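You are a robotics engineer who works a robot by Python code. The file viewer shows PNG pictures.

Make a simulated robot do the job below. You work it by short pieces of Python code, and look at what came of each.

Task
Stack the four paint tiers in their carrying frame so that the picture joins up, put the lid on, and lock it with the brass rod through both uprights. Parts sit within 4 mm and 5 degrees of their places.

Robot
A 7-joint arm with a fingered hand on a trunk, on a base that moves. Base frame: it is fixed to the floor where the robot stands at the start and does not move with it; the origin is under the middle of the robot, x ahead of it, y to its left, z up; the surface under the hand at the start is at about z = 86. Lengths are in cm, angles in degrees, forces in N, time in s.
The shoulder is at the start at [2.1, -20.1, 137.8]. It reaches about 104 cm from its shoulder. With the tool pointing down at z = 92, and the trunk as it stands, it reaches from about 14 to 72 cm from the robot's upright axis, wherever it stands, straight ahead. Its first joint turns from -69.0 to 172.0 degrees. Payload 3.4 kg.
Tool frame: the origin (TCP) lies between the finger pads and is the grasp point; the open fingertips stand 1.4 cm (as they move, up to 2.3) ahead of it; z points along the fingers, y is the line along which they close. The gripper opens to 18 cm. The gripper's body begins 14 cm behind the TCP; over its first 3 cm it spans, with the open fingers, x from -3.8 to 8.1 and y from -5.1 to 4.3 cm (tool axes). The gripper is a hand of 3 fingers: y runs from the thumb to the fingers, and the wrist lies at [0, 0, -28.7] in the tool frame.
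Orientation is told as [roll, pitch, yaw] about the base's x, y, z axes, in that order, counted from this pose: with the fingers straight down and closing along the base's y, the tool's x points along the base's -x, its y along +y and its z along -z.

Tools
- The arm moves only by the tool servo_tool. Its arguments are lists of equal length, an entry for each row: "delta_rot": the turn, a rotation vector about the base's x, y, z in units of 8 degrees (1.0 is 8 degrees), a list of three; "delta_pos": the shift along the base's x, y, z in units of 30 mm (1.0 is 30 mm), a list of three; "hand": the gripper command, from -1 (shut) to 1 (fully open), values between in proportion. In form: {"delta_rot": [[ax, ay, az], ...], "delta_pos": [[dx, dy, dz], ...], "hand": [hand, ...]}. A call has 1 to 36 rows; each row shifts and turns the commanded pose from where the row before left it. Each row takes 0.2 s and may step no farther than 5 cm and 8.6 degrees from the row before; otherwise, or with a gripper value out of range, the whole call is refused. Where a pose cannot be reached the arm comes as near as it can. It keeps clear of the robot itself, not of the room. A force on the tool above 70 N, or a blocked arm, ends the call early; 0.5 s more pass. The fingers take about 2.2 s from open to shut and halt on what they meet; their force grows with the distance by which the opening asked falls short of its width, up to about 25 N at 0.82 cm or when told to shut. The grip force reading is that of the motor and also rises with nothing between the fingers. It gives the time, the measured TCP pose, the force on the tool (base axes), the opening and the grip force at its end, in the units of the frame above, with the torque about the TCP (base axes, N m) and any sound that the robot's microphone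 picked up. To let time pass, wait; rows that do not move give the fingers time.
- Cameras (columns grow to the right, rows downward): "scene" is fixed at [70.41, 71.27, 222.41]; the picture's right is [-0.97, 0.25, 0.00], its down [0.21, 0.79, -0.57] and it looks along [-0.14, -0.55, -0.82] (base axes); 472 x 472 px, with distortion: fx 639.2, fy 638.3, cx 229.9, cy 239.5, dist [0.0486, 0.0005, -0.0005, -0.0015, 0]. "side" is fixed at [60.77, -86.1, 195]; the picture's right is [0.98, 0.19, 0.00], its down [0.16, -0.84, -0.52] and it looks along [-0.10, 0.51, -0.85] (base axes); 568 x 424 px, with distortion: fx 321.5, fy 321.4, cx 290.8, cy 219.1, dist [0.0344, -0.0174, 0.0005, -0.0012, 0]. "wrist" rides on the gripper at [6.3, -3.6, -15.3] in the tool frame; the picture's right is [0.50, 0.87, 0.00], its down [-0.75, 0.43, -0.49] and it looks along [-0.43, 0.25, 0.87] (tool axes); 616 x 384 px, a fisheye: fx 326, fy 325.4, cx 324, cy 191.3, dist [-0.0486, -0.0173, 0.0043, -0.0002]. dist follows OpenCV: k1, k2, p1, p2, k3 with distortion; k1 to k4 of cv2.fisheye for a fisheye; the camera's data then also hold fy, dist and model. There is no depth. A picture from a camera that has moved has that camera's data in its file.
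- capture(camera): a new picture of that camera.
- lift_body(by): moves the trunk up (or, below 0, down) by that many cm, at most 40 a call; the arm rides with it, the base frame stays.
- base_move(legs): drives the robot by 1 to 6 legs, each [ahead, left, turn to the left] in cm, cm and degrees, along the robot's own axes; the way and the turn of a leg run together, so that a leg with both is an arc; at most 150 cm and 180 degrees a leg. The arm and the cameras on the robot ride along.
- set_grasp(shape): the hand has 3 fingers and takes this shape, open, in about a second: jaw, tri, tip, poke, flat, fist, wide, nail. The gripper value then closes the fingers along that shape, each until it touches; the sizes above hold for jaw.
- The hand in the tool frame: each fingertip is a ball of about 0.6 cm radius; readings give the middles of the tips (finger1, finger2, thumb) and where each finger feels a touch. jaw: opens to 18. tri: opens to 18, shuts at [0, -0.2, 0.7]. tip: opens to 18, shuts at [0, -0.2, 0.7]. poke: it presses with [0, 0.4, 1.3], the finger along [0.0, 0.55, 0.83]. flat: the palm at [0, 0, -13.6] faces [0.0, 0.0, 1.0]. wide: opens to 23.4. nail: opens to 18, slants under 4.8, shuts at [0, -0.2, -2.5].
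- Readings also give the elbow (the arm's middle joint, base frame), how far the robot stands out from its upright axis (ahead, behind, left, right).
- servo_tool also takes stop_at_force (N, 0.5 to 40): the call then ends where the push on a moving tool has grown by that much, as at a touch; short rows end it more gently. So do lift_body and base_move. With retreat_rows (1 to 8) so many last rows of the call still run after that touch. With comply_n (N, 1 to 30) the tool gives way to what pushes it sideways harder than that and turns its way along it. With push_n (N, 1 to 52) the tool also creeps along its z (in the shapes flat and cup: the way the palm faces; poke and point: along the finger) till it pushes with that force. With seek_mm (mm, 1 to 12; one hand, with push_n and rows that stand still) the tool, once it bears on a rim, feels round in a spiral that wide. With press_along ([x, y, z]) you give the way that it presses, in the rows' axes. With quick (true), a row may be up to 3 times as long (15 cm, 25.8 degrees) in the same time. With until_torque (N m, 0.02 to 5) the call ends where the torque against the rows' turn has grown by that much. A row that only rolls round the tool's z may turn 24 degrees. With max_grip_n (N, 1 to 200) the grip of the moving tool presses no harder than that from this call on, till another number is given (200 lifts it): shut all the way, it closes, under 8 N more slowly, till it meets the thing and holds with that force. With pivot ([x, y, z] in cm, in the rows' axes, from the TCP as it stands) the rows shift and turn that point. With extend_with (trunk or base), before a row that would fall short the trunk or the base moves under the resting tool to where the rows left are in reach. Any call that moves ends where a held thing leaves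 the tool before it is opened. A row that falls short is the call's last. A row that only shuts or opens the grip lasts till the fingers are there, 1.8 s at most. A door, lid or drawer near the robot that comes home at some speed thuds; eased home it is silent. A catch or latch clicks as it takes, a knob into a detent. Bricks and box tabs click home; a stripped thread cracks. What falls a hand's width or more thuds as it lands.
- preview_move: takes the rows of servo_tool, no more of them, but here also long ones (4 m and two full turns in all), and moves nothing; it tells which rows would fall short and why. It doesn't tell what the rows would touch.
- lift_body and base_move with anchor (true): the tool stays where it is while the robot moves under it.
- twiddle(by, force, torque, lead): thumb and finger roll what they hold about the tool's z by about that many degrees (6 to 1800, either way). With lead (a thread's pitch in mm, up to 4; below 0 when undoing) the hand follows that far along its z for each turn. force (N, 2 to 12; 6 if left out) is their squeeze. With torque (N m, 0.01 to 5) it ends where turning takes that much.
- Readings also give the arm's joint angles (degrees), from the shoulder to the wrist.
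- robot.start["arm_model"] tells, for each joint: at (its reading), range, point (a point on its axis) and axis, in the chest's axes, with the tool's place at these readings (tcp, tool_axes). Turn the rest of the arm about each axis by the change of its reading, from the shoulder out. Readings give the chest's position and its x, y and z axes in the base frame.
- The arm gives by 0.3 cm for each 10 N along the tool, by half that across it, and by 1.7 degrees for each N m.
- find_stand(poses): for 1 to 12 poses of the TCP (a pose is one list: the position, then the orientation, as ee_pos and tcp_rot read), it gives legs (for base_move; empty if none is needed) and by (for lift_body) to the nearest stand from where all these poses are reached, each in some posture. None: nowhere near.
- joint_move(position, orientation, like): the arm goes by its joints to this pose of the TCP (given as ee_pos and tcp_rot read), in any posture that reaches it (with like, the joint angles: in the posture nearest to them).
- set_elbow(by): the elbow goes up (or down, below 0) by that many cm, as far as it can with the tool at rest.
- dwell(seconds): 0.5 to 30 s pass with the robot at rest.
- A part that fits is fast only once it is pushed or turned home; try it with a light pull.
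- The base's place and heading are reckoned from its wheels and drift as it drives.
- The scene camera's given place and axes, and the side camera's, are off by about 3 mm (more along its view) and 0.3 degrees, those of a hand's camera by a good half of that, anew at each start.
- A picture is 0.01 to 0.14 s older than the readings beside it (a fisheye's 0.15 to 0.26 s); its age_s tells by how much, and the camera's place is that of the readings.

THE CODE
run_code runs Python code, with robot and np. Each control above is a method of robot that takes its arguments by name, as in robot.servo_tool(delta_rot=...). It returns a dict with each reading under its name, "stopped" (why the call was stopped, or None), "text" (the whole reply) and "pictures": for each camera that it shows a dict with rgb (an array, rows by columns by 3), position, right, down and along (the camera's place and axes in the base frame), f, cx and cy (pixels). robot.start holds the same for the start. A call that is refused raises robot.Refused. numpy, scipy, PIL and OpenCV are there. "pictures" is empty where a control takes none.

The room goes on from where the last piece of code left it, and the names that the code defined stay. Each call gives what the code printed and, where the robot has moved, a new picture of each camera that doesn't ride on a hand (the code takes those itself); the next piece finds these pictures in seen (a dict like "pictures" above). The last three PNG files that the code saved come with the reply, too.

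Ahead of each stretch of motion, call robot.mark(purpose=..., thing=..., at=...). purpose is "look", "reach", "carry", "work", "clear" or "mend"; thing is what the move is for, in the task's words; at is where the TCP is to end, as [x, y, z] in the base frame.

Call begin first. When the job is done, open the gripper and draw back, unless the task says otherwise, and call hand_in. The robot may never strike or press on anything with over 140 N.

Request:
begin()

```text
The code runs in /workdir/runs/start0.
time_s: 0.0
ee_pos: [26.99, -45.0, 120.66]
tcp_rot: [-0.1, 0.1, 0.0]
contact_force: [-0.5, -0.7, 1.0]
ft_torque: [-0.02, 0.0, 0.0]
width: 18.0
grip_force: 0.1
shape: jaw
fingertips: [[8.25, 4.85, 0.71], [-8.28, 4.82, 0.72], [-0.02, -9.65, 0.64]]
joint angles: [43.3, 117.4, -39.2, 121.2, -69.7, 86.0, 102.2]
elbow: [-7.17, -55.1, 151.1]
trunk travel left (down, up): [-48.4, 5.9]
robot x, y, heading: [0.11, -0.26, 0.1]
stands out: [36.3, 25.7, 23.8, 63.6]
chest position: [0.23, -0.78, 137.77]
chest axes: [[1.0, 0.0, -0.0025], [0.0, 1.0, 0.006], [0.0025, -0.006, 1.0]]
at 0 s; pictures: scene, side
```

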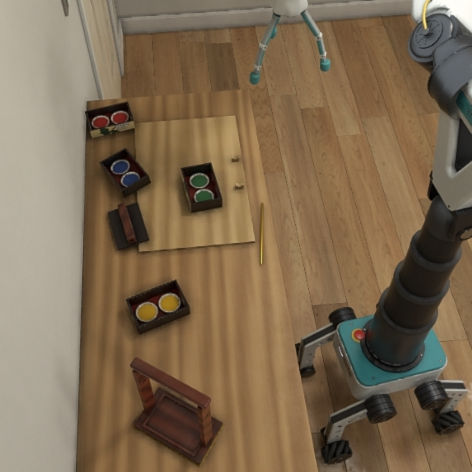

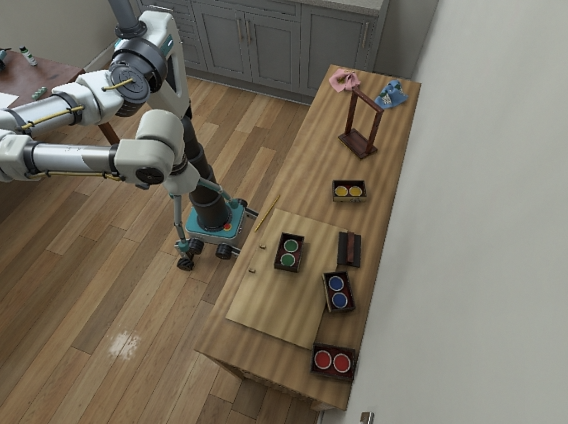

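```python
import cv2, json
from PIL import Image
print({k:(v if k not in('pictures','text') else None) for k,v in robot.start.items()})
P=robot.start['pictures']
for k,v in P.items():
    print(k,{a:b for a,b in v.items() if a!='rgb'})
w=robot.capture(camera='wrist')
print(w.keys()); print(w['text'])
for k,v in w['pictures'].items():
    print(k,{a:b for a,b in v.items() if a!='rgb'})
def up(img,box,s):
    x0,y0,x1,y1=box
    return cv2.resize(img[y0:y1,x0:x1],None,fx=s,fy=s,interpolation=cv2.INTER_CUBIC)
Image.fromarray(up(P['scene']['rgb'],(70,80,290,472),3.5)).save('a.png')
Image.fromarray(up(P['side']['rgb'],(210,55,430,400),4)).save('b.png')
Image.fromarray(up(w['pictures']['wrist']['rgb'],(0,0,616,384),2)).save('c.png')
```

```text
{'stopped': None, 'text': None, 'time_s': 0.0, 'ee_pos': [26.99, -45.0, 120.66], 'tcp_rot': [-0.1, 0.1, 0.0], 'contact_force': [-0.5, -0.7, 1.0], 'ft_torque': [-0.02, 0.0, 0.0], 'width': 18.0, 'grip_force': 0.1, 'shape': 'jaw', 'fingertips': [[8.25, 4.85, 0.71], [-8.28, 4.82, 0.72], [-0.02, -9.65, 0.64]], 'joint angles': [43.3, 117.4, -39.2, 121.2, -69.7, 86.0, 102.2], 'elbow': [-7.17, -55.1, 151.1], 'trunk travel left (down, up)': [-48.4, 5.9], 'robot x, y, heading': [0.11, -0.26, 0.1], 'stands out': [36.3, 25.7, 23.8, 63.6], 'chest position': [0.23, -0.78, 137.77], 'chest axes': [[1.0, 0.0, -0.0025], [0.0, 1.0, 0.006], [0.0025, -0.006, 1.0]], 'pictures': None, 'arm_model': {'at': [43.25, 117.43, -39.16, 121.16, -69.74, 86.03, 102.2], 'range': [[-66.0, 170.0], [-23.0, 147.0], [-147.0, 147.0], [2.0, 144.0], [-164.0, 164.0], [-115.0, 115.0], [-172.0, 172.0]], 'point': [[1.92, -11.78, 0.13], [1.92, -19.27, 0.17], [-1.73, -29.49, 4.11], [-7.19, -54.28, 13.68], [4.6, -54.81, 14.04], [26.76, -43.25, 12.3], [26.77, -43.31, 6.8]], 'axis': [[0.0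, -1.0, 0.006], [-0.7279, -0.0041, -0.6857], [-0.3158, -0.8856, 0.3406], [-0.0122, 0.3627, 0.9318], [0.9753, 0.21, -0.0689], [-0.2112, 0.9774, -0.0116], [0.0028, -0.0112, -0.9999]], 'slides': [False, False, False, False, False, False, False], 'tcp': [26.84, -43.57, -16.42], 'tool_axes': [[-1.0, 0.0001, -0.0028], [0.0001, 0.9999, -0.0112], [0.0028, -0.0112, -0.9999]]}}
scene {'position': array([ 70.41,  71.27, 222.41]), 'right': array([-0.9681,  0.2504,  0.    ]), 'down': array([ 0.2054,  0.7942, -0.5719]), 'along': array([-0.1432, -0.5537, -0.8203]), 'f': 639.2, 'cx': 229.9, 'cy': 239.5, 'fy': 638.3, 'dist': array([ 0.0486,  0.0005, -0.0005, -0.0015,  0.    ]), 'model': 'radial', 'age_s': 0.118}
wrist {'position': array([ 20.61, -48.6 , 136.01]), 'right': array([-4.998e-01,  8.661e-01,  7.000e-04]), 'down': array([0.7541, 0.4348, 0.4921]), 'along': array([ 0.4259,  0.2466, -0.8705]), 'f': 326.0, 'cx': 324.0, 'cy': 191.3, 'fy': 325.4, 'dist': array([-0.0486, -0.0173,  0.0043, -0.0002]), 'model': 'fisheye', 'age_s': 0.21}
side {'position': array([ 60.77, -86.1 , 195.  ]), 'right': array([0.9816, 0.1911, 0.    ]), 'down': array([ 0.1632, -0.8386, -0.5197]), 'along': array([-0.0993,  0.5101, -0.8544]), 'f': 321.5, 'cx': 290.8, 'cy': 219.1, 'fy': 321.4, 'dist': array([ 0.0344, -0.0174,  0.0005, -0.0012,  0.    ]), 'model': 'radial', 'age_s': 0.11}
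dict_keys(['stopped', 'text', 'taken', 'pictures'])
taken
wrist {'position': array([ 20.61, -48.6 , 136.01]), 'right': array([-4.998e-01,  8.661e-01,  7.000e-04]), 'down': array([0.7541, 0.4348, 0.4921]), 'along': array([ 0.4259,  0.2466, -0.8705]), 'f': 326.0, 'cx': 324.0, 'cy': 191.3, 'fy': 325.4, 'dist': array([-0.0486, -0.0173,  0.0043, -0.0002]), 'model': 'fisheye', 'age_s': 0.21}
at 0 s; pictures: a.png, b.png, c.png
```

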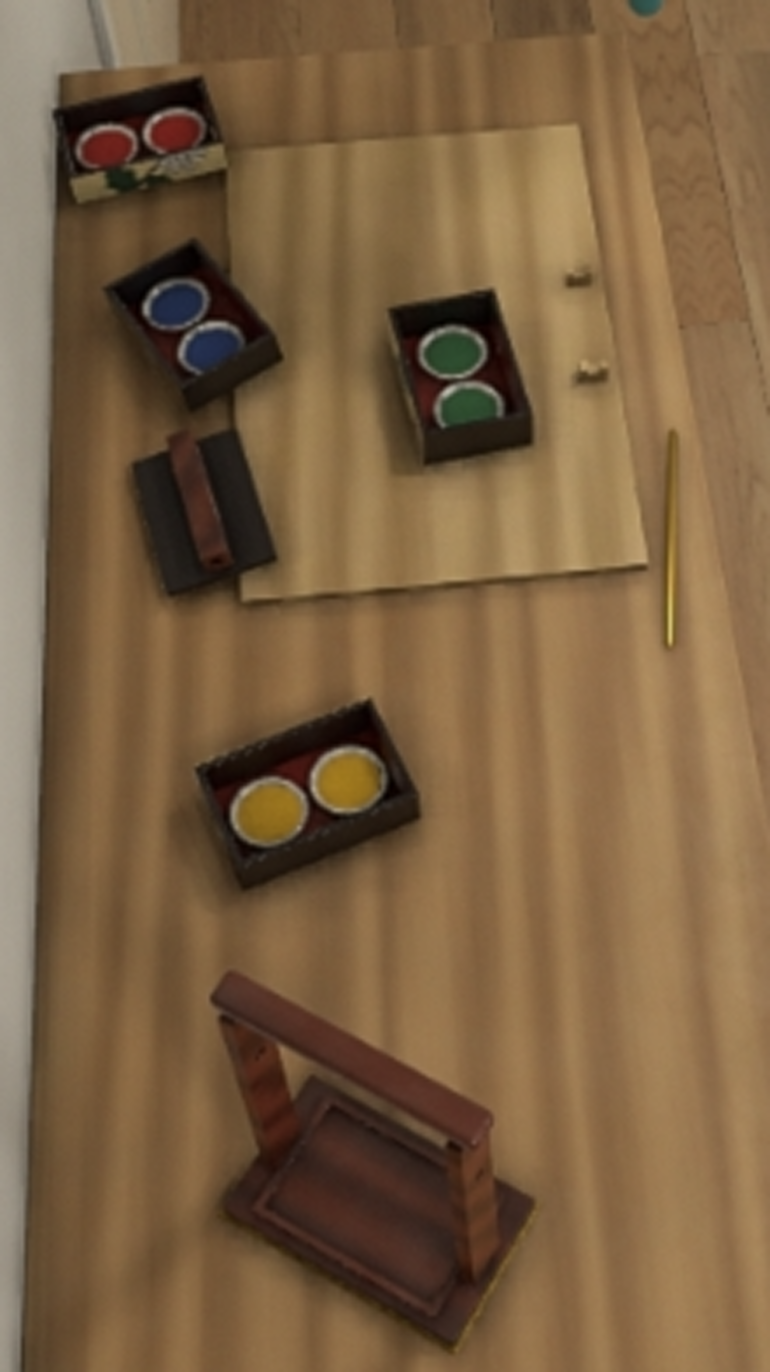

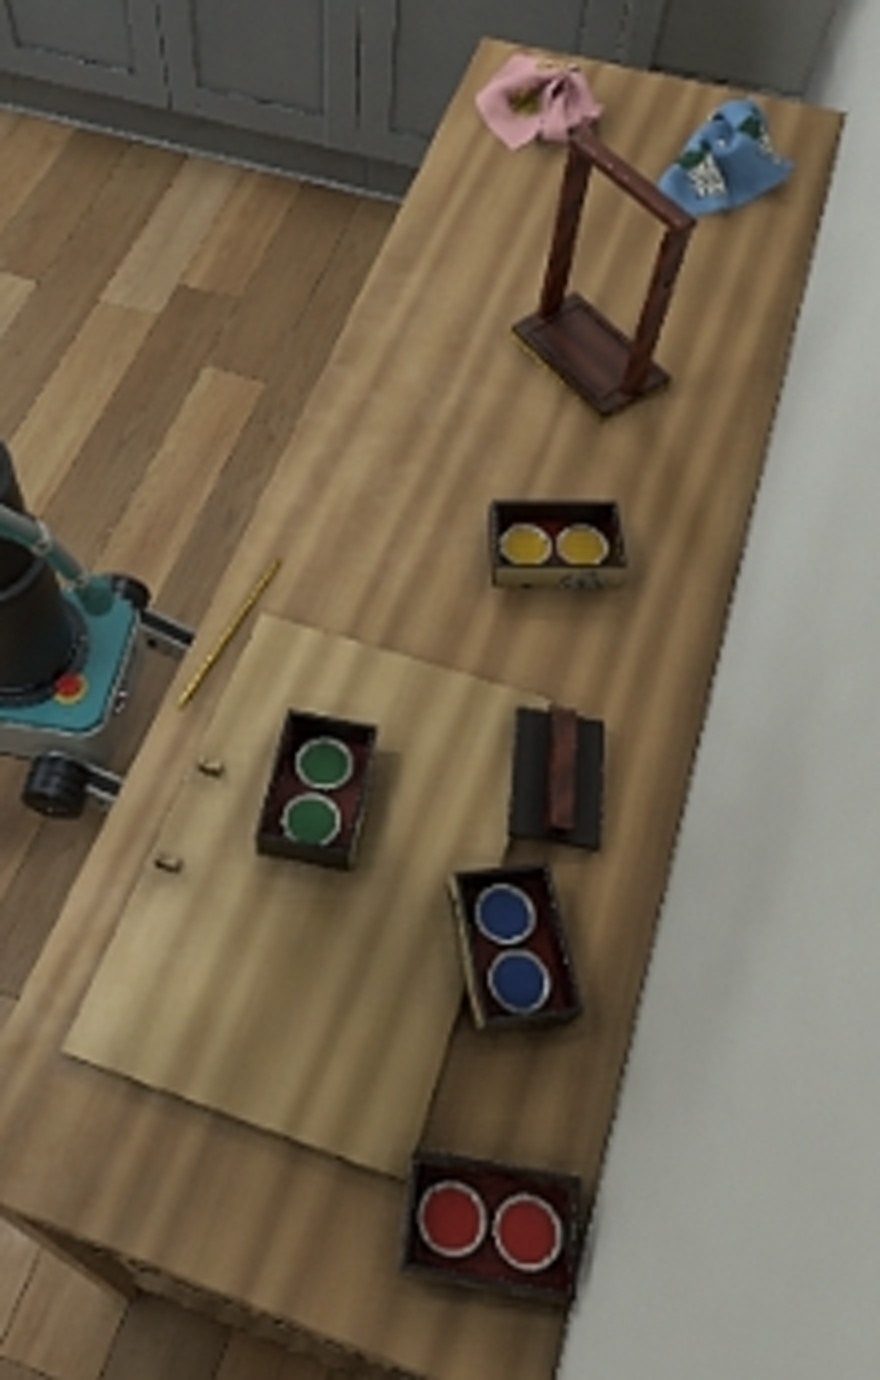

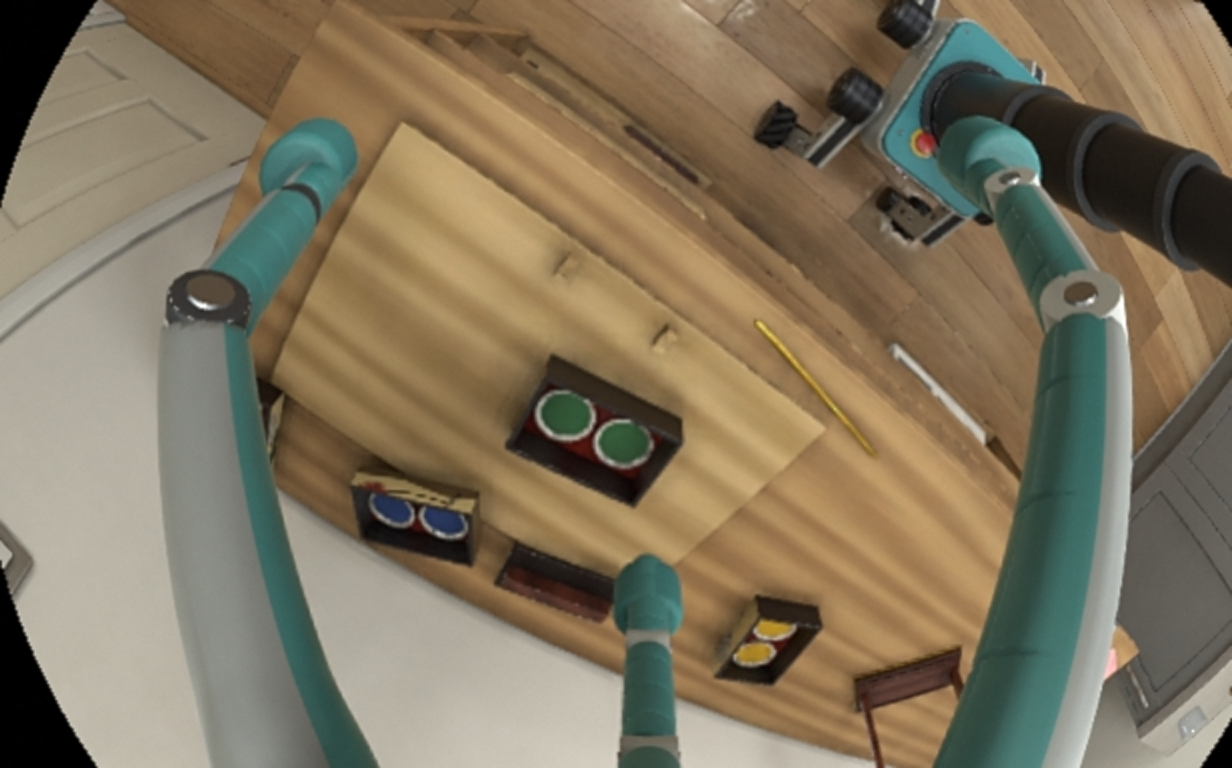

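```python
from scipy.spatial.transform import Rotation as Rot
from scipy.optimize import least_squares
np.set_printoptions(precision=2,suppress=True,linewidth=160)
def KD(c):
    return np.array([[c['f'],0,c['cx']],[0,c['fy'],c['cy']],[0,0,1.]]),np.array(c['dist'],float)
def RC(c):
    R=np.array([c['right'],c['down'],c['along']],float)
    u,s,vt=np.linalg.svd(R); return u@vt
def proj(c,X):
    X=np.atleast_2d(np.array(X,float)); Y=(X-c['position'])@RC(c).T
    K,D=KD(c)
    if c['model']=='fisheye':
        r=np.hypot(Y[:,0],Y[:,1]); th=np.arctan2(r,Y[:,2])
        td=th*(1+D[0]*th**2+D[1]*th**4+D[2]*th**6+D[3]*th**8)
        s=td/np.maximum(r,1e-9)
        return np.c_[K[0,0]*Y[:,0]*s+K[0,2],K[1,1]*Y[:,1]*s+K[1,2]]
    p,_=cv2.projectPoints(Y.reshape(-1,1,3),np.zeros(3),np.zeros(3),K,D); return p.reshape(-1,2)
def ray(c,uv):
    uv=np.atleast_2d(np.array(uv,float)); K,D=KD(c)
    if c['model']=='fisheye':
        x=(uv[:,0]-K[0,2])/K[0,0]; y=(uv[:,1]-K[1,2])/K[1,1]; td=np.hypot(x,y); th=td.copy()
        for i in range(20):
            f=th*(1+D[0]*th**2+D[1]*th**4+D[2]*th**6+D[3]*th**8)-td
            th-=f/(1+3*D[0]*th**2+5*D[1]*th**4+7*D[2]*th**6+9*D[3]*th**8)
        s=np.sin(th)/np.maximum(td,1e-9); d=np.c_[x*s,y*s,np.cos(th)]
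    else:
        n=cv2.undistortPoints(uv.reshape(-1,1,2),K,D).reshape(-1,2); d=np.c_[n,np.ones(len(n))]
    d=d@RC(c); return d/np.linalg.norm(d,axis=1)[:,None]
def onz(c,uv,z):
    d=ray(c,uv); t=(z-c['position'][2])/d[:,2]; return c['position']+d*t[:,None]
def tri(obs):
    A=np.zeros((3,3));b=np.zeros(3)
    for c,uv in obs:
        d=ray(c,uv)[0]; M=np.eye(3)-np.outer(d,d); A+=M; b+=M@c['position']
    X=np.linalg.solve(A,b)
    return X,[np.round(proj(c,X)[0]-np.array(uv),1) for c,uv in obs]
def zoom(c,box,s,gain=1.0,grid=10,gamma=1.0,lines=None,pts=None):
    x0,y0,x1,y1=box
    img=c['rgb']
    im=cv2.resize(img[y0:y1,x0:x1],None,fx=s,fy=s,interpolation=cv2.INTER_CUBIC).astype(float)
    im=np.clip(255*(np.clip(im,0,255)/255*gain)**gamma,0,255).astype(np.uint8).copy()
    f=lambda p:(int(round(((p[0]-x0+.5)*s-.5)*16)),int(round(((p[1]-y0+.5)*s-.5)*16)))
    if grid:
        for x in range((x0//grid+1)*grid,x1,grid):
            X=int((x-x0+.5)*s); cv2.line(im,(X,0),(X,6),(0,255,255),1); cv2.putText(im,str(x),(X-12,18),0,.38,(0,255,255),1)
        for y in range((y0//grid+1)*grid,y1,grid):
            Y=int((y-y0+.5)*s); cv2.line(im,(0,Y),(6,Y),(0,255,255),1); cv2.putText(im,str(y),(8,Y+4),0,.38,(0,255,255),1)
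    if lines is not None:
        for a,b in lines:
            q=proj(c,np.linspace(a,b,8))
            for i in range(7): cv2.line(im,f(q[i]),f(q[i+1]),(0,255,0),1,cv2.LINE_AA,4)
    if pts is not None:
        for q in proj(c,pts): cv2.circle(im,f(q),32,(255,0,255),1,cv2.LINE_AA,4)
    return im
def save(n,*ims,axis=1):
    if axis==1:
        h=max(i.shape[0] for i in ims); ims=[np.pad(i,((0,h-i.shape[0]),(0,4),(0,0))) for i in ims]
    else:
        h=max(i.shape[1] for i in ims); ims=[np.pad(i,((0,4),(0,h-i.shape[1]),(0,0))) for i in ims]
    Image.fromarray(np.concatenate(ims,axis)).save(n)
S0=P['scene'];D0=P['side'];W0=w['pictures']['wrist']
save('a.png',zoom(S0,(120,345,235,472),8,gamma=.7),zoom(D0,(325,75,395,165),10,gamma=.7))
save('b.png',zoom(S0,(80,95,160,255),8,gamma=.7),zoom(D0,(300,222,372,388),8,gamma=.7))
save('c.png',zoom(W0,(165,160,350,320),7,gamma=.7))
```

```text
at 0 s; pictures: a.png, b.png, c.png
```

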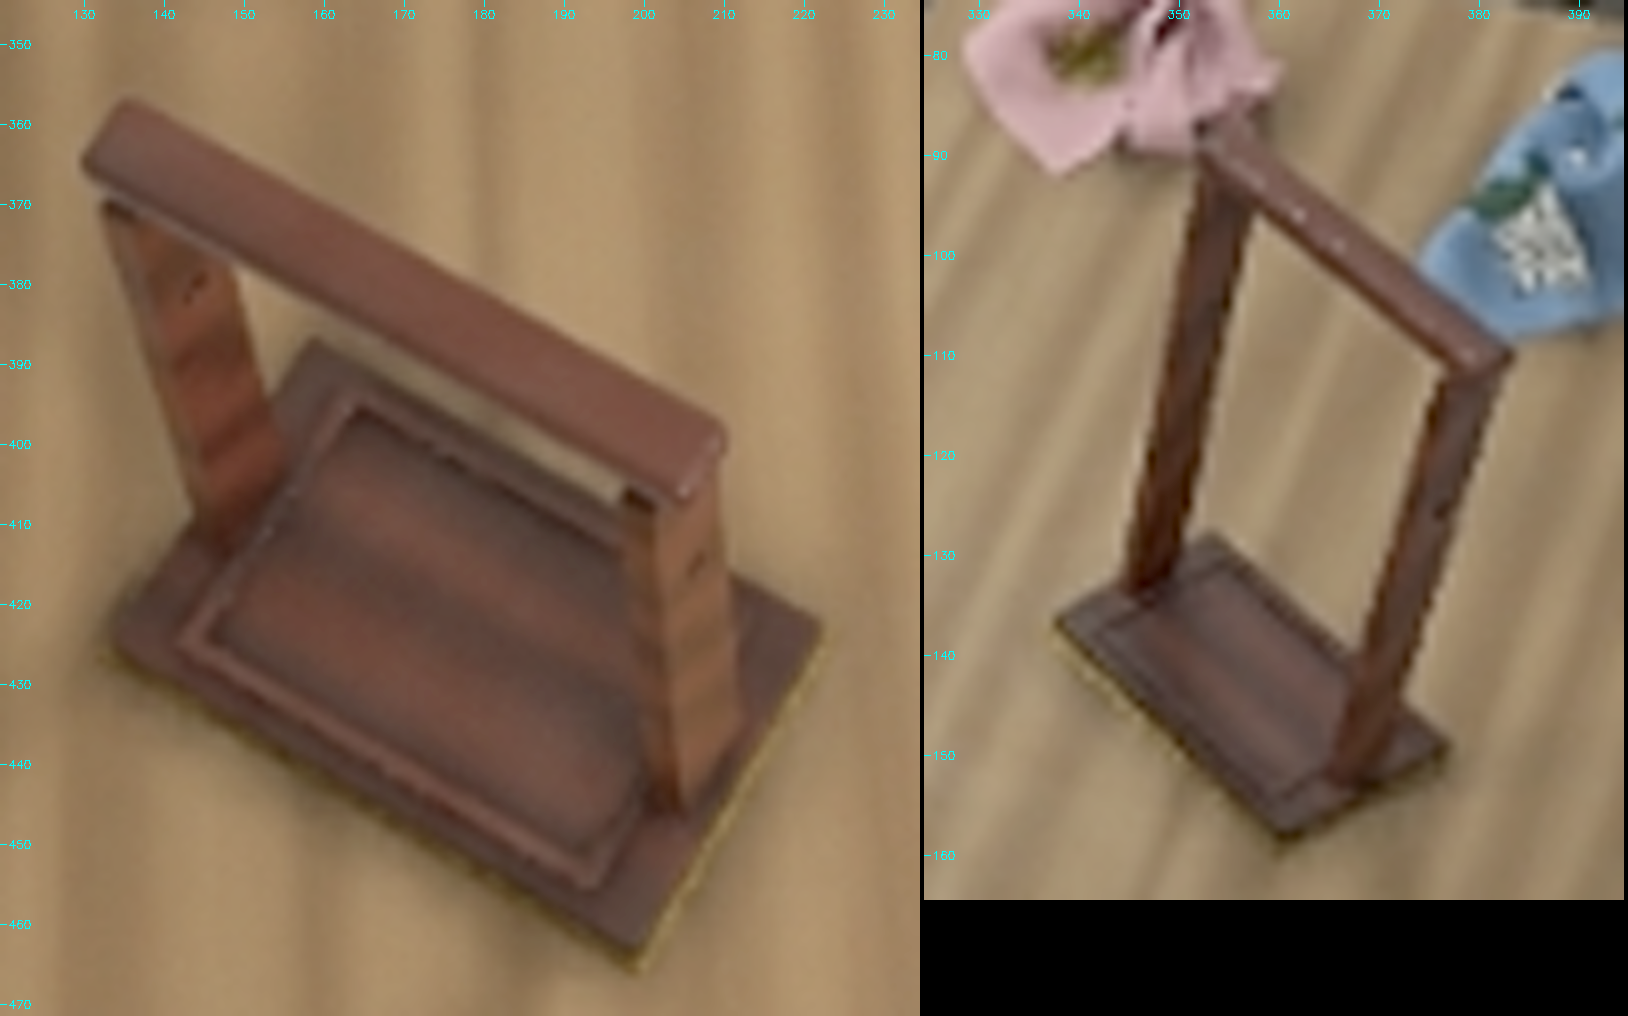

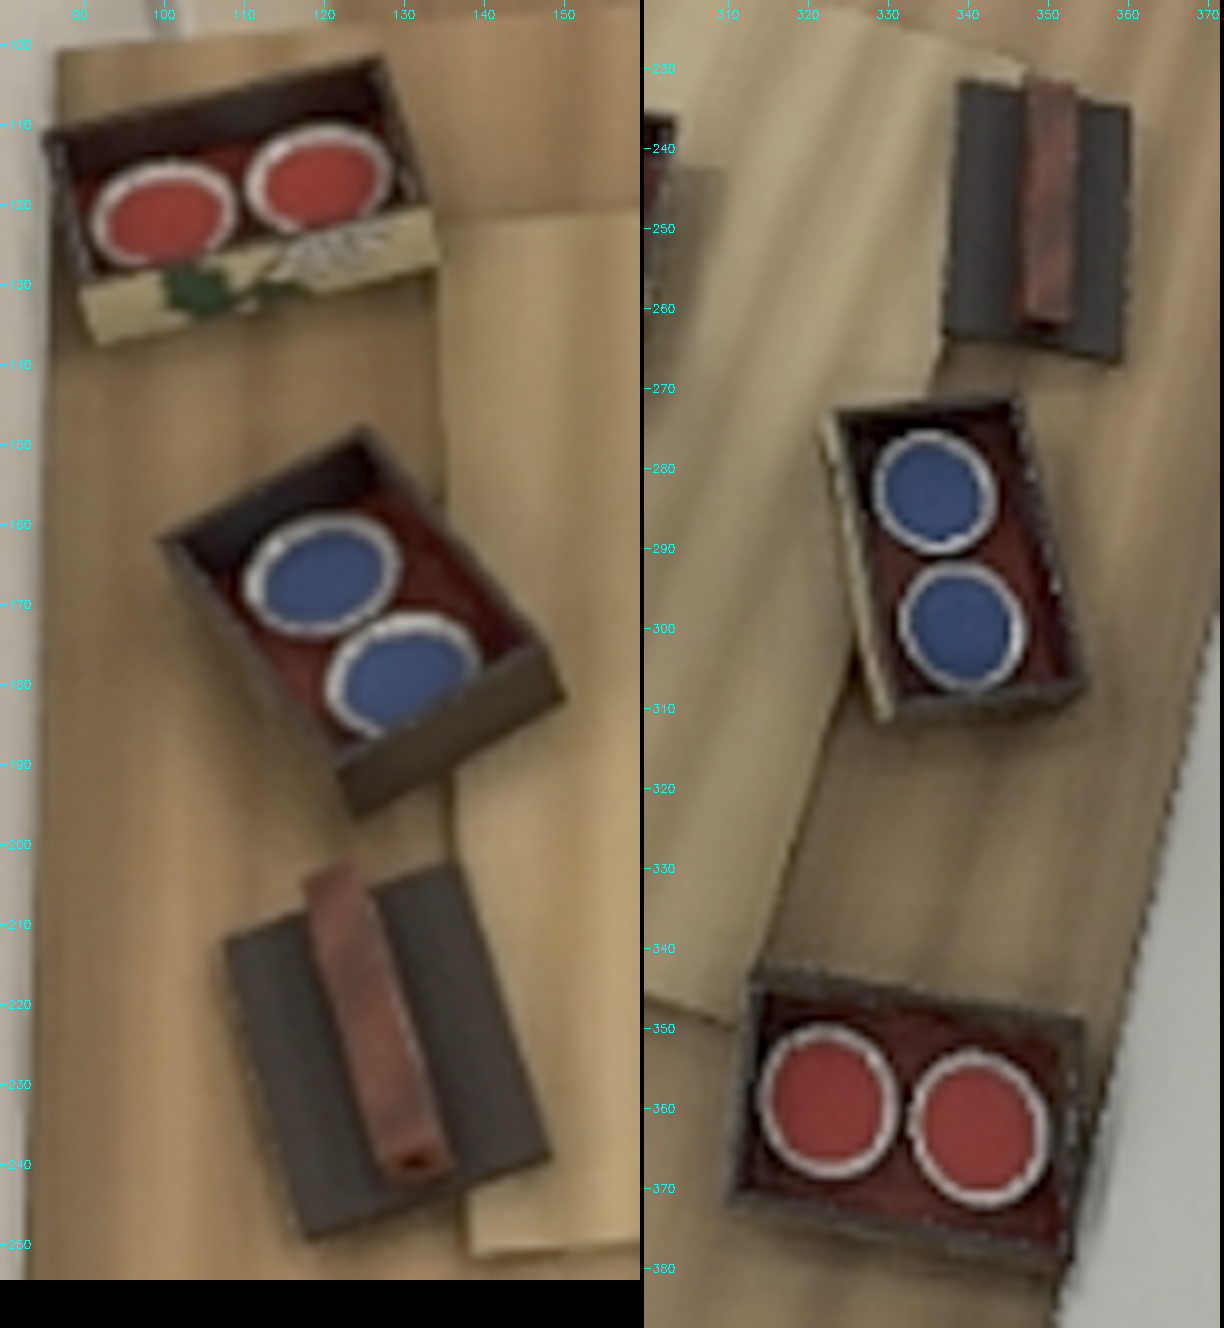

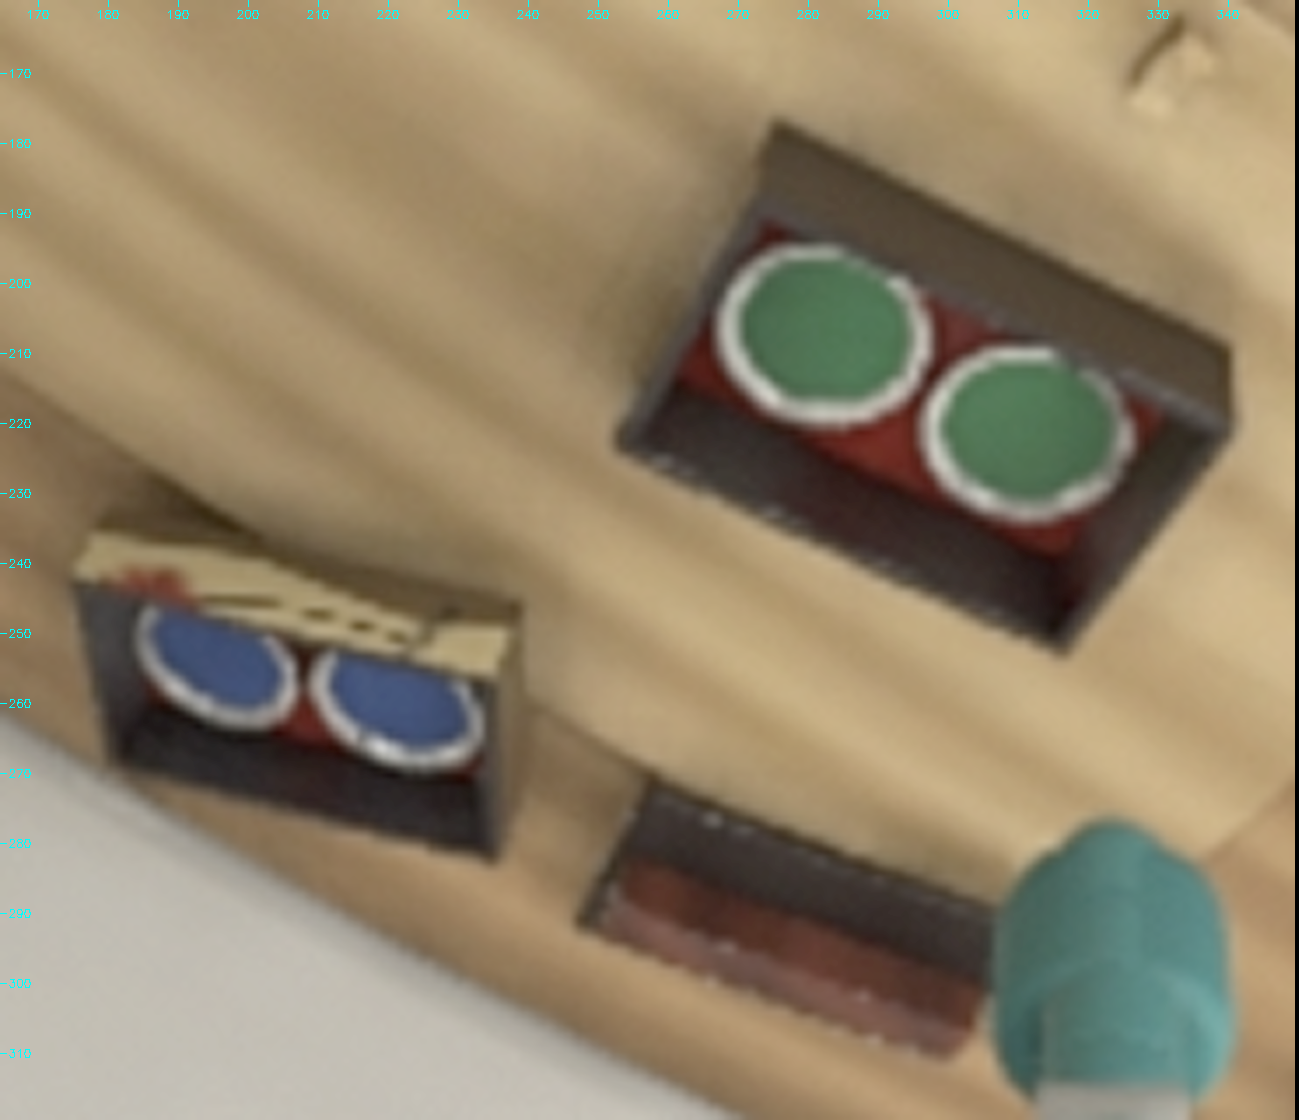

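```python
def px(box,s,X,Y,off=0): return np.array([box[0]+(X-off+.5)/s-.5,box[1]+(Y+.5)/s-.5])
a=lambda X,Y:px((120,345),8,X,Y); b=lambda X,Y:px((325,75),10,X,Y,924)
FR={}
for n,p,q in [('b+x',a(108,635),b(1450,745)),('b-y',a(317,338),b(1283,838)),('b-x',a(823,625),b(1054,620)),('b+y',a(638,955),b(1212,533)),
   ('top+x',a(82,160),b(1515,350)),('top-y',a(128,97),b(1475,372)),('top-x',a(728,425),b(1198,128)),('top+y',a(685,497),b(1245,105)),
   ('holeR',a(195,285),b(1441,511))]:
    X,e=tri([(S0,p),(D0,q)]);FR[n]=X;print(n,X,e)
a=lambda X,Y:px((80,95),8,X,Y); b=lambda X,Y:px((300,222),8,X,Y,644); c=lambda X,Y:px((165,160),7,X,Y)
for n,o in [('red1',[(S0,a(47,130)),(D0,b(1072,1268))]),('red2',[(S0,a(383,57)),(D0,b(725,1203))]),('red3',[(S0,a(432,207)),(D0,b(752,965))]),('red4',[(S0,a(80,290)),(D0,b(1090,1015))]),
 ('redd1',[(S0,a(163,215)),(D0,b(979,1128))]),('redd2',[(S0,a(319,180)),(D0,b(828,1101))]),
 ('blue1',[(S0,a(157,541)),(D0,b(1088,688)),(W0,c(107,768))]),('blue2',[(S0,a(365,425)),(D0,b(888,718)),(W0,c(75,580))]),('blue3',[(S0,a(548,645)),(D0,b(833,410)),(W0,c(500,676))]),('blue4',[(S0,a(335,768)),(D0,b(1018,393)),(W0,c(498,862))]),
 ('blued1',[(S0,a(322,574)),(D0,b(962,626)),(W0,c(218,661))]),('blued2',[(S0,a(404,678)),(D0,b(934,491)),(W0,c(397,703))]),
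 ('lid1',[(S0,a(222,942)),(D0,b(1123,363)),(W0,c(577,922))]),('lid2',[(S0,a(457,862)),(D0,b(943,337)),(W0,c(650,782))]),('lid3',[(S0,a(552,1155)),(D0,b(960,80))]),('lid4',[(S0,a(308,1238)),(D0,b(1132,105))]),
 ('bar1',[(S0,a(327,872)),(D0,b(1046,318))]),('bar2',[(S0,a(409,1145)),(D0,b(1052,82))])]:
    X,e=tri(o);FR[n]=X;print(n,X,e)
save('a.png',zoom(S0,(170,145,275,275),8,gamma=.7),zoom(D0,(240,190,315,280),10,gamma=.7))
save('b.png',zoom(S0,(115,270,200,340),10,gamma=.7),zoom(D0,(322,170,378,212),14,gamma=.7))
save('c.png',zoom(W0,(260,110,450,240),6,gamma=.7),zoom(W0,(345,285,500,384),7,gamma=.7),axis=0)
```

```text
b+x [79.08 21.56 87.66] [array([-1.2,  0.2]), array([-0.6, -0.1])]
b-y [72.19 14.77 87.51] [array([-1.2,  0.2]), array([-0.6, -0.1])]
b-x [60.67 26.1  87.55] [array([-1.4,  0.3]), array([-0.7, -0.1])]
b+y [67.32 33.19 87.5 ] [array([-1.4,  0.3]), array([-0.6, -0.1])]
top+x [ 76.34  18.99 111.12] [array([-1.1,  0.1]), array([-0.6, -0.1])]
top-y [ 74.99  17.63 110.98] [array([-0.8,  0.1]), array([-0.4, -0. ])]
top-x [ 63.24  29.22 111.61] [array([-0.7,  0.2]), array([-0.3, -0.1])]
top+y [ 64.76  30.67 111.86] [array([-1.8,  0.4]), array([-0.8, -0.1])]
holeR [ 75.    19.06 102.91] [array([-3.1,  0.4]), array([-1.5, -0.2])]
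red1 [ 76.8  -73.71  89.44] [array([-0.5,  0. ]), array([-0.5, -0.2])]
red2 [ 64.15 -74.1   89.78] [array([ 0., -0.]), array([0., 0.])]
red3 [ 63.78 -65.76  90.  ] [array([-0.2,  0. ]), array([-0.2, -0. ])]
red4 [ 76.68 -65.    89.76] [array([-0.5,  0. ]), array([-0.4, -0.1])]
redd1 [ 73.22 -69.54  88.28] [array([-0.1,  0. ]), array([-0.1, -0. ])]
redd2 [ 67.45 -69.74  88.46] [array([-0.1,  0. ]), array([-0.1, -0. ])]
blue1 [ 75.6  -52.54  89.54] [array([-0. ,  0.2]), array([-0.3,  0.3]), array([0. , 0.5])]
blue2 [ 67.76 -55.37  90.25] [array([0.2, 0.4]), array([ 0. , -0.2]), array([-0.8,  0. ])]
blue3 [ 63.51 -43.18  90.92] [array([0.1, 0.8]), array([-0.7,  0.3]), array([-0.8,  1.3])]
blue4 [ 71.33 -40.5   90.09] [array([-0.2,  0.5]), array([-0.6,  0.2]), array([-0.2,  0.8])]
blued1 [ 70.31 -50.59  88.35] [array([0.2, 0.6]), array([-0.5,  0.3]), array([-0.5,  0.9])]
blued2 [ 68.4  -45.1   88.58] [array([-0. ,  0.4]), array([-0.6,  0.4]), array([-0.1,  1.1])]
lid1 [ 76.13 -36.74  86.86] [array([-0.1,  0.6]), array([-0.6,  0.2]), array([-0.4,  0.8])]
lid2 [ 67.99 -37.39  87.71] [array([0.1, 0.7]), array([-0.6,  0.1]), array([-0.8,  0.9])]
lid3 [ 67.23 -24.46  88.55] [array([-0.6,  0.1]), array([-0.4, -0.1])]
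lid4 [ 75.34 -23.8   87.77] [array([-0.9,  0.1]), array([-0.6, -0.1])]
bar1 [ 72.3  -36.52  89.9 ] [array([-0.4,  0. ]), array([-0.3, -0.1])]
bar2 [ 71.45 -24.74  90.25] [array([-0.1,  0. ]), array([-0.1, -0. ])]
at 0 s; pictures: a.png, b.png, c.png
```

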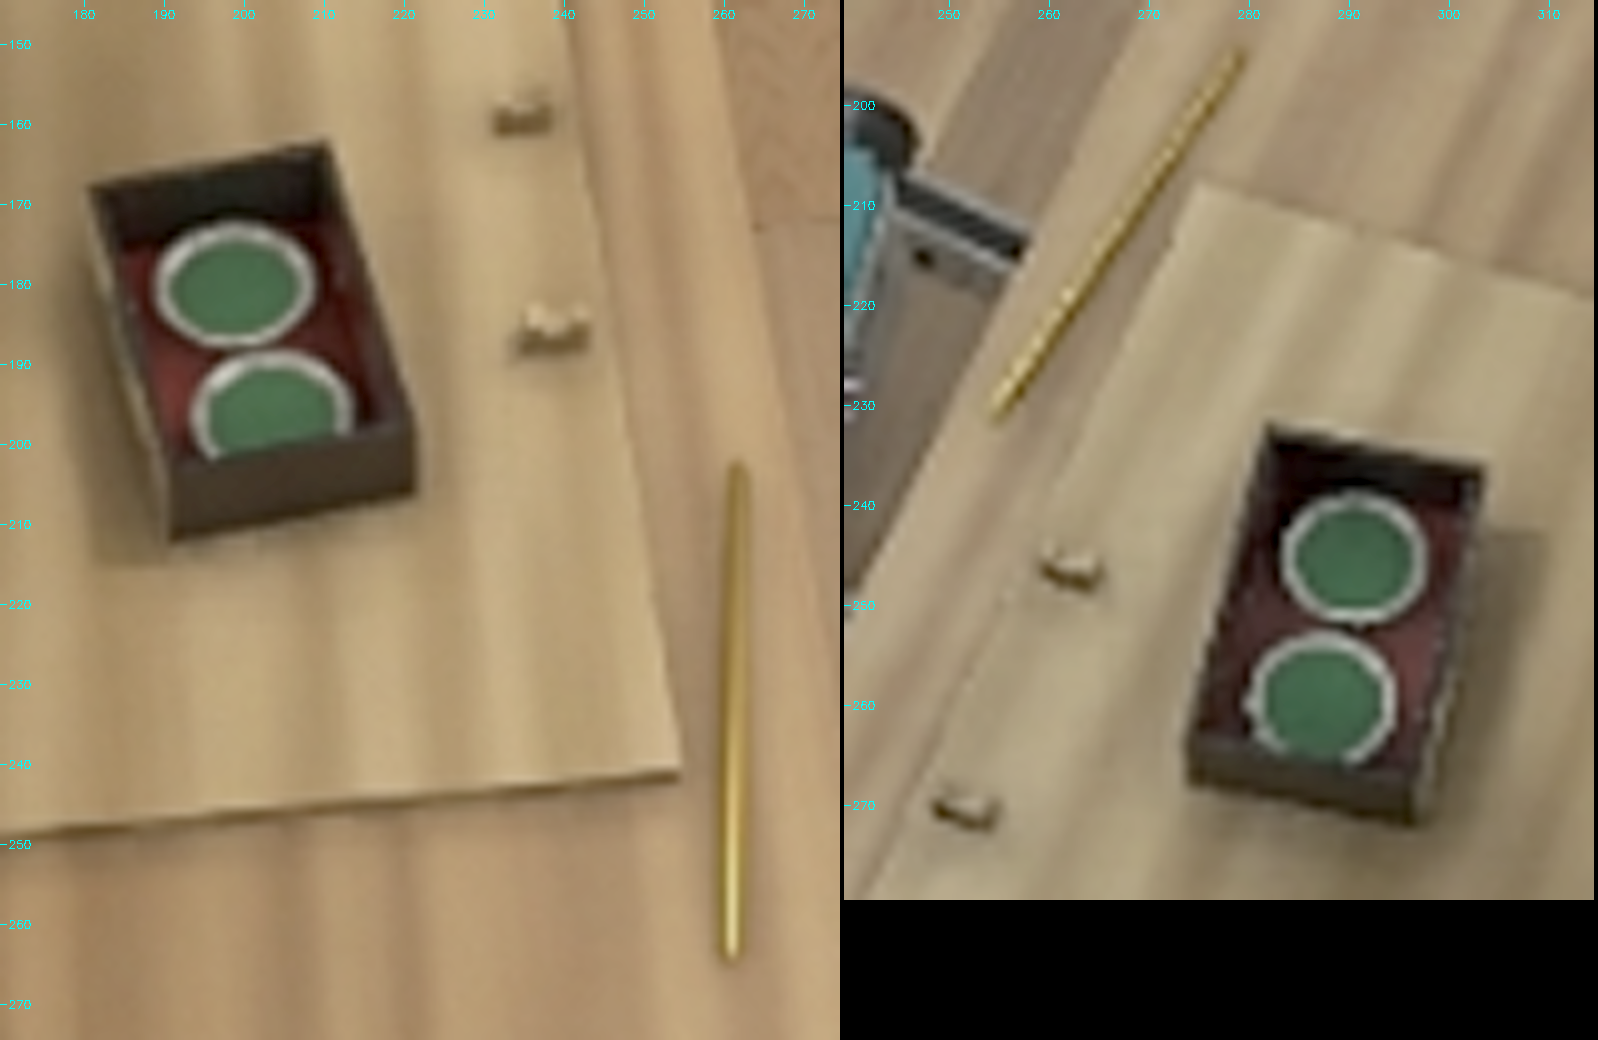

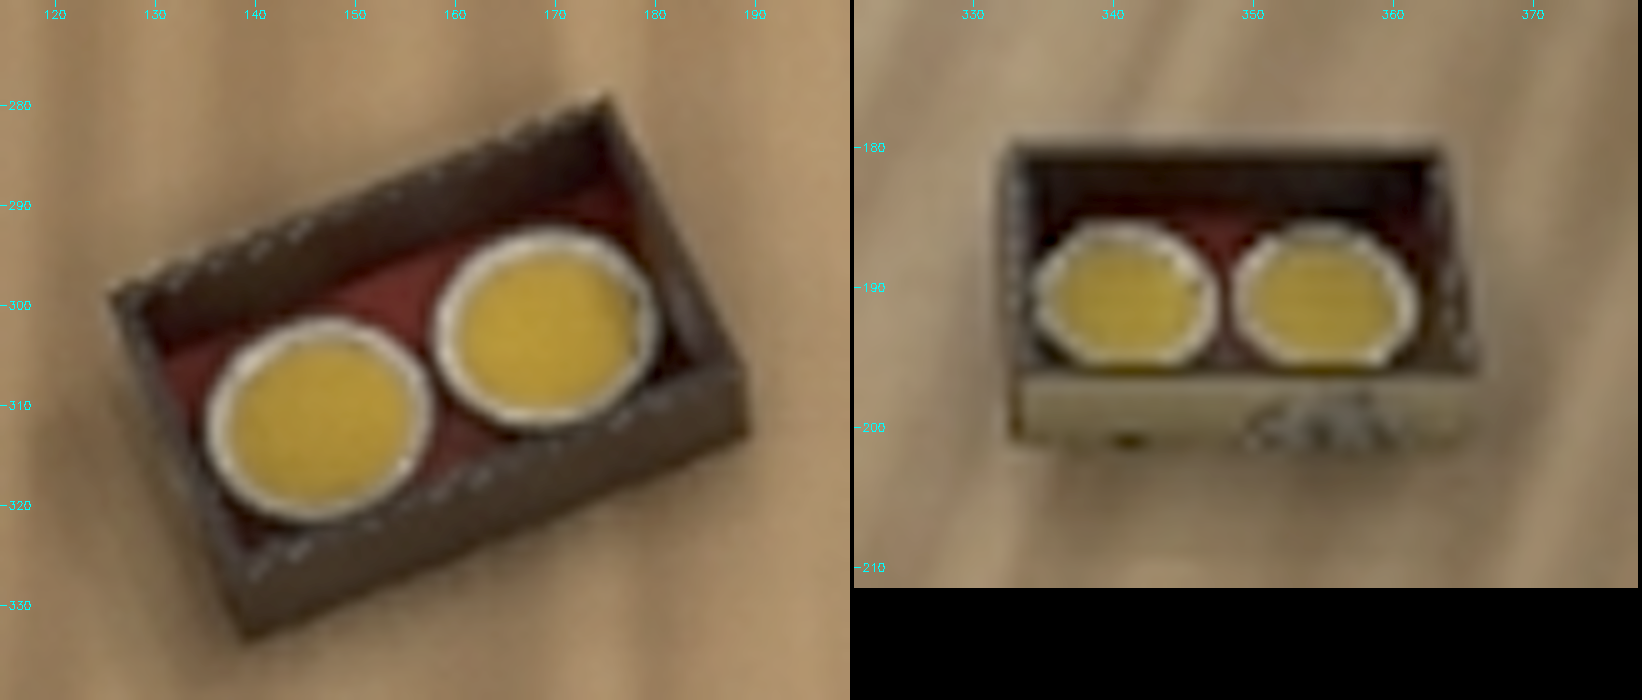

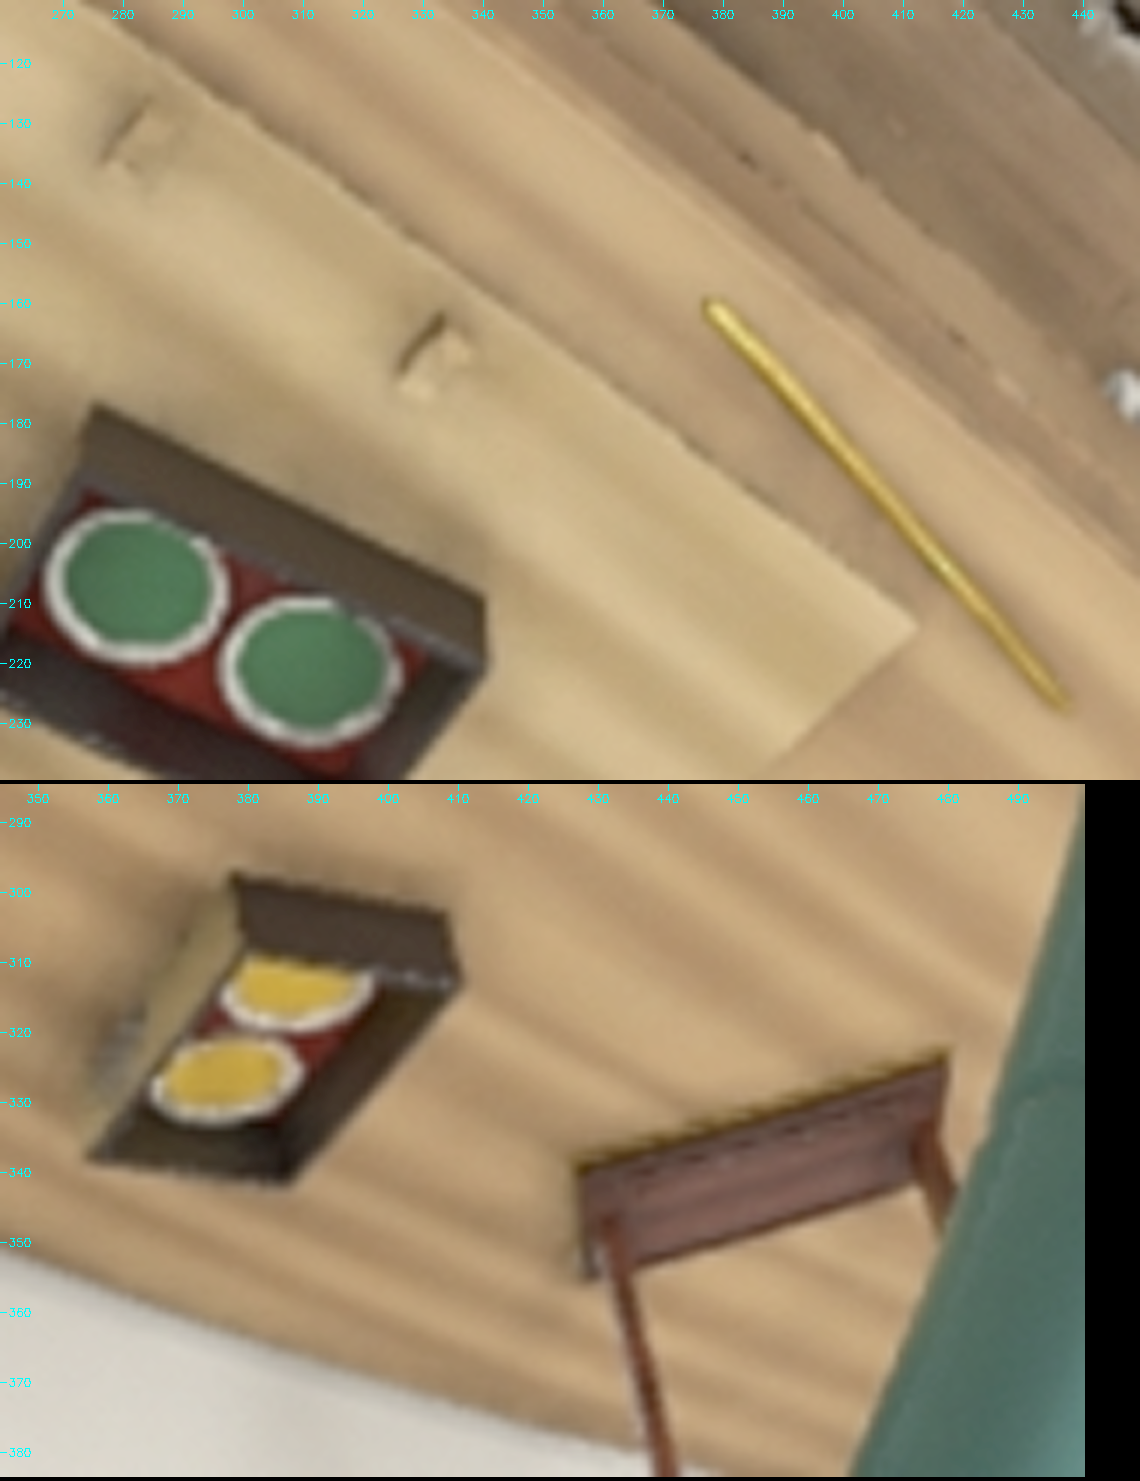

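```python
OBS={}
a=lambda X,Y:px((170,145),8,X,Y); b=lambda X,Y:px((240,190),10,X,Y,844); c=lambda X,Y:px((165,160),7,X,Y); d=lambda X,Y:px((260,110),6,X,Y)
L=[('g1',[(S0,a(85,187)),(D0,b(1422,790)),(W0,c(613,443))]),('g2',[(S0,a(328,140)),(D0,b(1187,740)),(W0,c(757,197))]),('g3',[(S0,a(415,420)),(D0,b(1266,423)),(W0,c(1237,425))]),('g4',[(S0,a(168,468)),(D0,b(1488,468)),(W0,c(1065,657))]),
 ('g3b',[(S0,a(418,492)),(W0,c(1230,348))]),('g2b',[(D0,b(1188,783)),(W0,c(777,118))]),('g4b',[(S0,a(170,545))]),
 ('gd1',[(S0,a(235,285)),(D0,b(1324,700)),(W0,c(824,336))]),('gd2',[(S0,a(273,414)),(D0,b(1354,557)),(W0,c(1027,433))]),
 ('rod1',[(S0,a(738,461)),(D0,b(994,422)),(W0,d(707,303))]),('rod2',[(S0,a(731,963)),(D0,b(1243,50)),(W0,d(1066,709))]),
 ('board',[(S0,a(680,768)),(D0,b(1198,183)),(W0,d(919,626))]),
 ('rest1',[(S0,a(523,110)),(D0,b(966,805)),(W0,d(143,142))]),('rest2',[(S0,a(552,325)),(D0,b(1072,568)),(W0,d(437,362))])]
a=lambda X,Y:px((115,270),10,X,Y); b=lambda X,Y:px((322,170),14,X,Y,854); e=lambda X,Y:px((345,285),7,X,Y-784)
L+=[('y1',[(S0,a(107,292)),(D0,b(1480,375)),(W0,e(85,1158))]),('y2',[(S0,a(610,95)),(D0,b(1005,378)),(W0,e(243,952))]),('y3',[(S0,a(745,365)),(D0,b(1008,142)),(W0,e(465,980))]),('y4',[(S0,a(240,582)),(D0,b(1443,143)),(W0,e(290,1187))]),
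 ('yd1',[(S0,a(320,418)),(D0,b(1325,300)),(W0,e(227,1078))]),('yd2',[(S0,a(546,327)),(D0,b(1125,298)),(W0,e(296,990))]),
 ('y2b',[(D0,b(1010,443)),(W0,e(232,872))]),('y3b',[(S0,a(750,432)),(W0,e(447,912))])]
for n,o in L:
    if len(o)>1:
        X,er=tri(o);FR[n]=X;OBS[n]=o;print(n,X,er)
print('table scene',onz(S0,[(86.5,100.5),(249,90),(313,471),(79,471)],86))
print('table side',onz(D0,[(330,64.5),(421,83),(347,410),(195,350)],86))
print('board',onz(S0,[(235.5,115.5),(254.5,241),(138.5,251),(135,122)],86.6))
print('cloth',onz(D0,[(345,80),(392,95)],87))
```

```text
g1 [ 54.55 -43.43  91.06] [array([0.4, 0.7]), array([-0.6,  0.4]), array([-0.8,  1.6])]
g2 [ 46.2  -43.26  91.38] [array([0.1, 0.5]), array([-0.7,  0.3]), array([-0.5,  1.4])]
g3 [ 46.25 -30.57  91.42] [array([0.4, 0.8]), array([-0.8,  0.5]), array([-0.7,  2.3])]
g4 [ 54.58 -30.68  91.37] [array([0.1, 0.8]), array([-0.8,  0.2]), array([-1. ,  1.4])]
g3b [ 46.13 -30.66  87.66] [array([0.5, 0.2]), array([-0.7,  0.4])]
g2b [ 46.16 -43.17  87.21] [array([-0.3,  0.4]), array([0.6, 0.8])]
gd1 [ 50.33 -39.81  88.91] [array([0.1, 0.5]), array([-0.7,  0.3]), array([-0.5,  1.4])]
gd2 [ 50.34 -34.04  88.92] [array([0.2, 0.5]), array([-0.5,  0.4]), array([-0.3,  1.4])]
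rod1 [ 35.34 -29.86  86.76] [array([0.1, 0.5]), array([-0.7,  0.2]), array([-0.6,  1.5])]
rod2 [ 41.09 -10.81  86.48] [array([0. , 0.4]), array([-0.6,  0.5]), array([0.1, 1.4])]
board [ 40.76 -17.96  87.16] [array([0. , 0.5]), array([-0.7,  0.4]), array([-0.2,  1.5])]
rest1 [ 38.56 -45.76  88.05] [array([0.4, 0.6]), array([-0.7,  0.2]), array([-1.2,  1.7])]
rest2 [ 40.12 -35.96  88.22] [array([0.4, 0.5]), array([-0.5,  0. ]), array([-1.3,  1.2])]
y1 [75.69 -7.53 89.93] [array([-0.4,  1. ]), array([-1.1,  0.6]), array([-0.3,  1.5])]
y2 [ 62.87 -10.03  90.05] [array([0.3, 0. ]), array([0.1, 0.2]), array([0.1, 0.3])]
y3 [61.48 -1.8  89.95] [array([-0.2,  0.9]), array([-1. ,  0.7]), array([-0.2,  1.7])]
y4 [74.05  0.68 89.88] [array([-0.9,  0.7]), array([-1. ,  0.6]), array([0.2, 1.2])]
yd1 [71.41 -4.12 87.9 ] [array([-0.3,  0.8]), array([-0.9,  0.5]), array([-0.2,  1.3])]
yd2 [65.76 -5.23 88.05] [array([-0.5,  0.4]), array([-0.6,  0.5]), array([0.3, 0.8])]
y2b [63.35 -9.41 85.93] [array([-0. ,  0.4]), array([0.5, 0.4])]
y3b [61.32 -2.01 86.57] [array([0.5, 0.2]), array([-0.4,  0.3])]
table scene [[ 75.93 -81.78  86.  ]
 [ 26.69 -74.06  86.  ]
 [ 44.57  40.04  86.  ]
 [ 91.26  27.82  86.  ]]
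table side [[ 50.31  81.94  86.  ]
 [ 99.63  74.87  86.  ]
 [ 76.45 -81.35  86.  ]
 [ 27.67 -74.3   86.  ]]
board [[ 33.74 -63.77  86.6 ]
 [ 40.66 -18.35  86.6 ]
 [ 70.2  -22.77  86.6 ]
 [ 63.25 -68.53  86.6 ]]
cloth [[59.95 68.56 87.  ]
 [84.75 60.98 87.  ]]
at 0 s; pictures: none, as the robot has not moved
```

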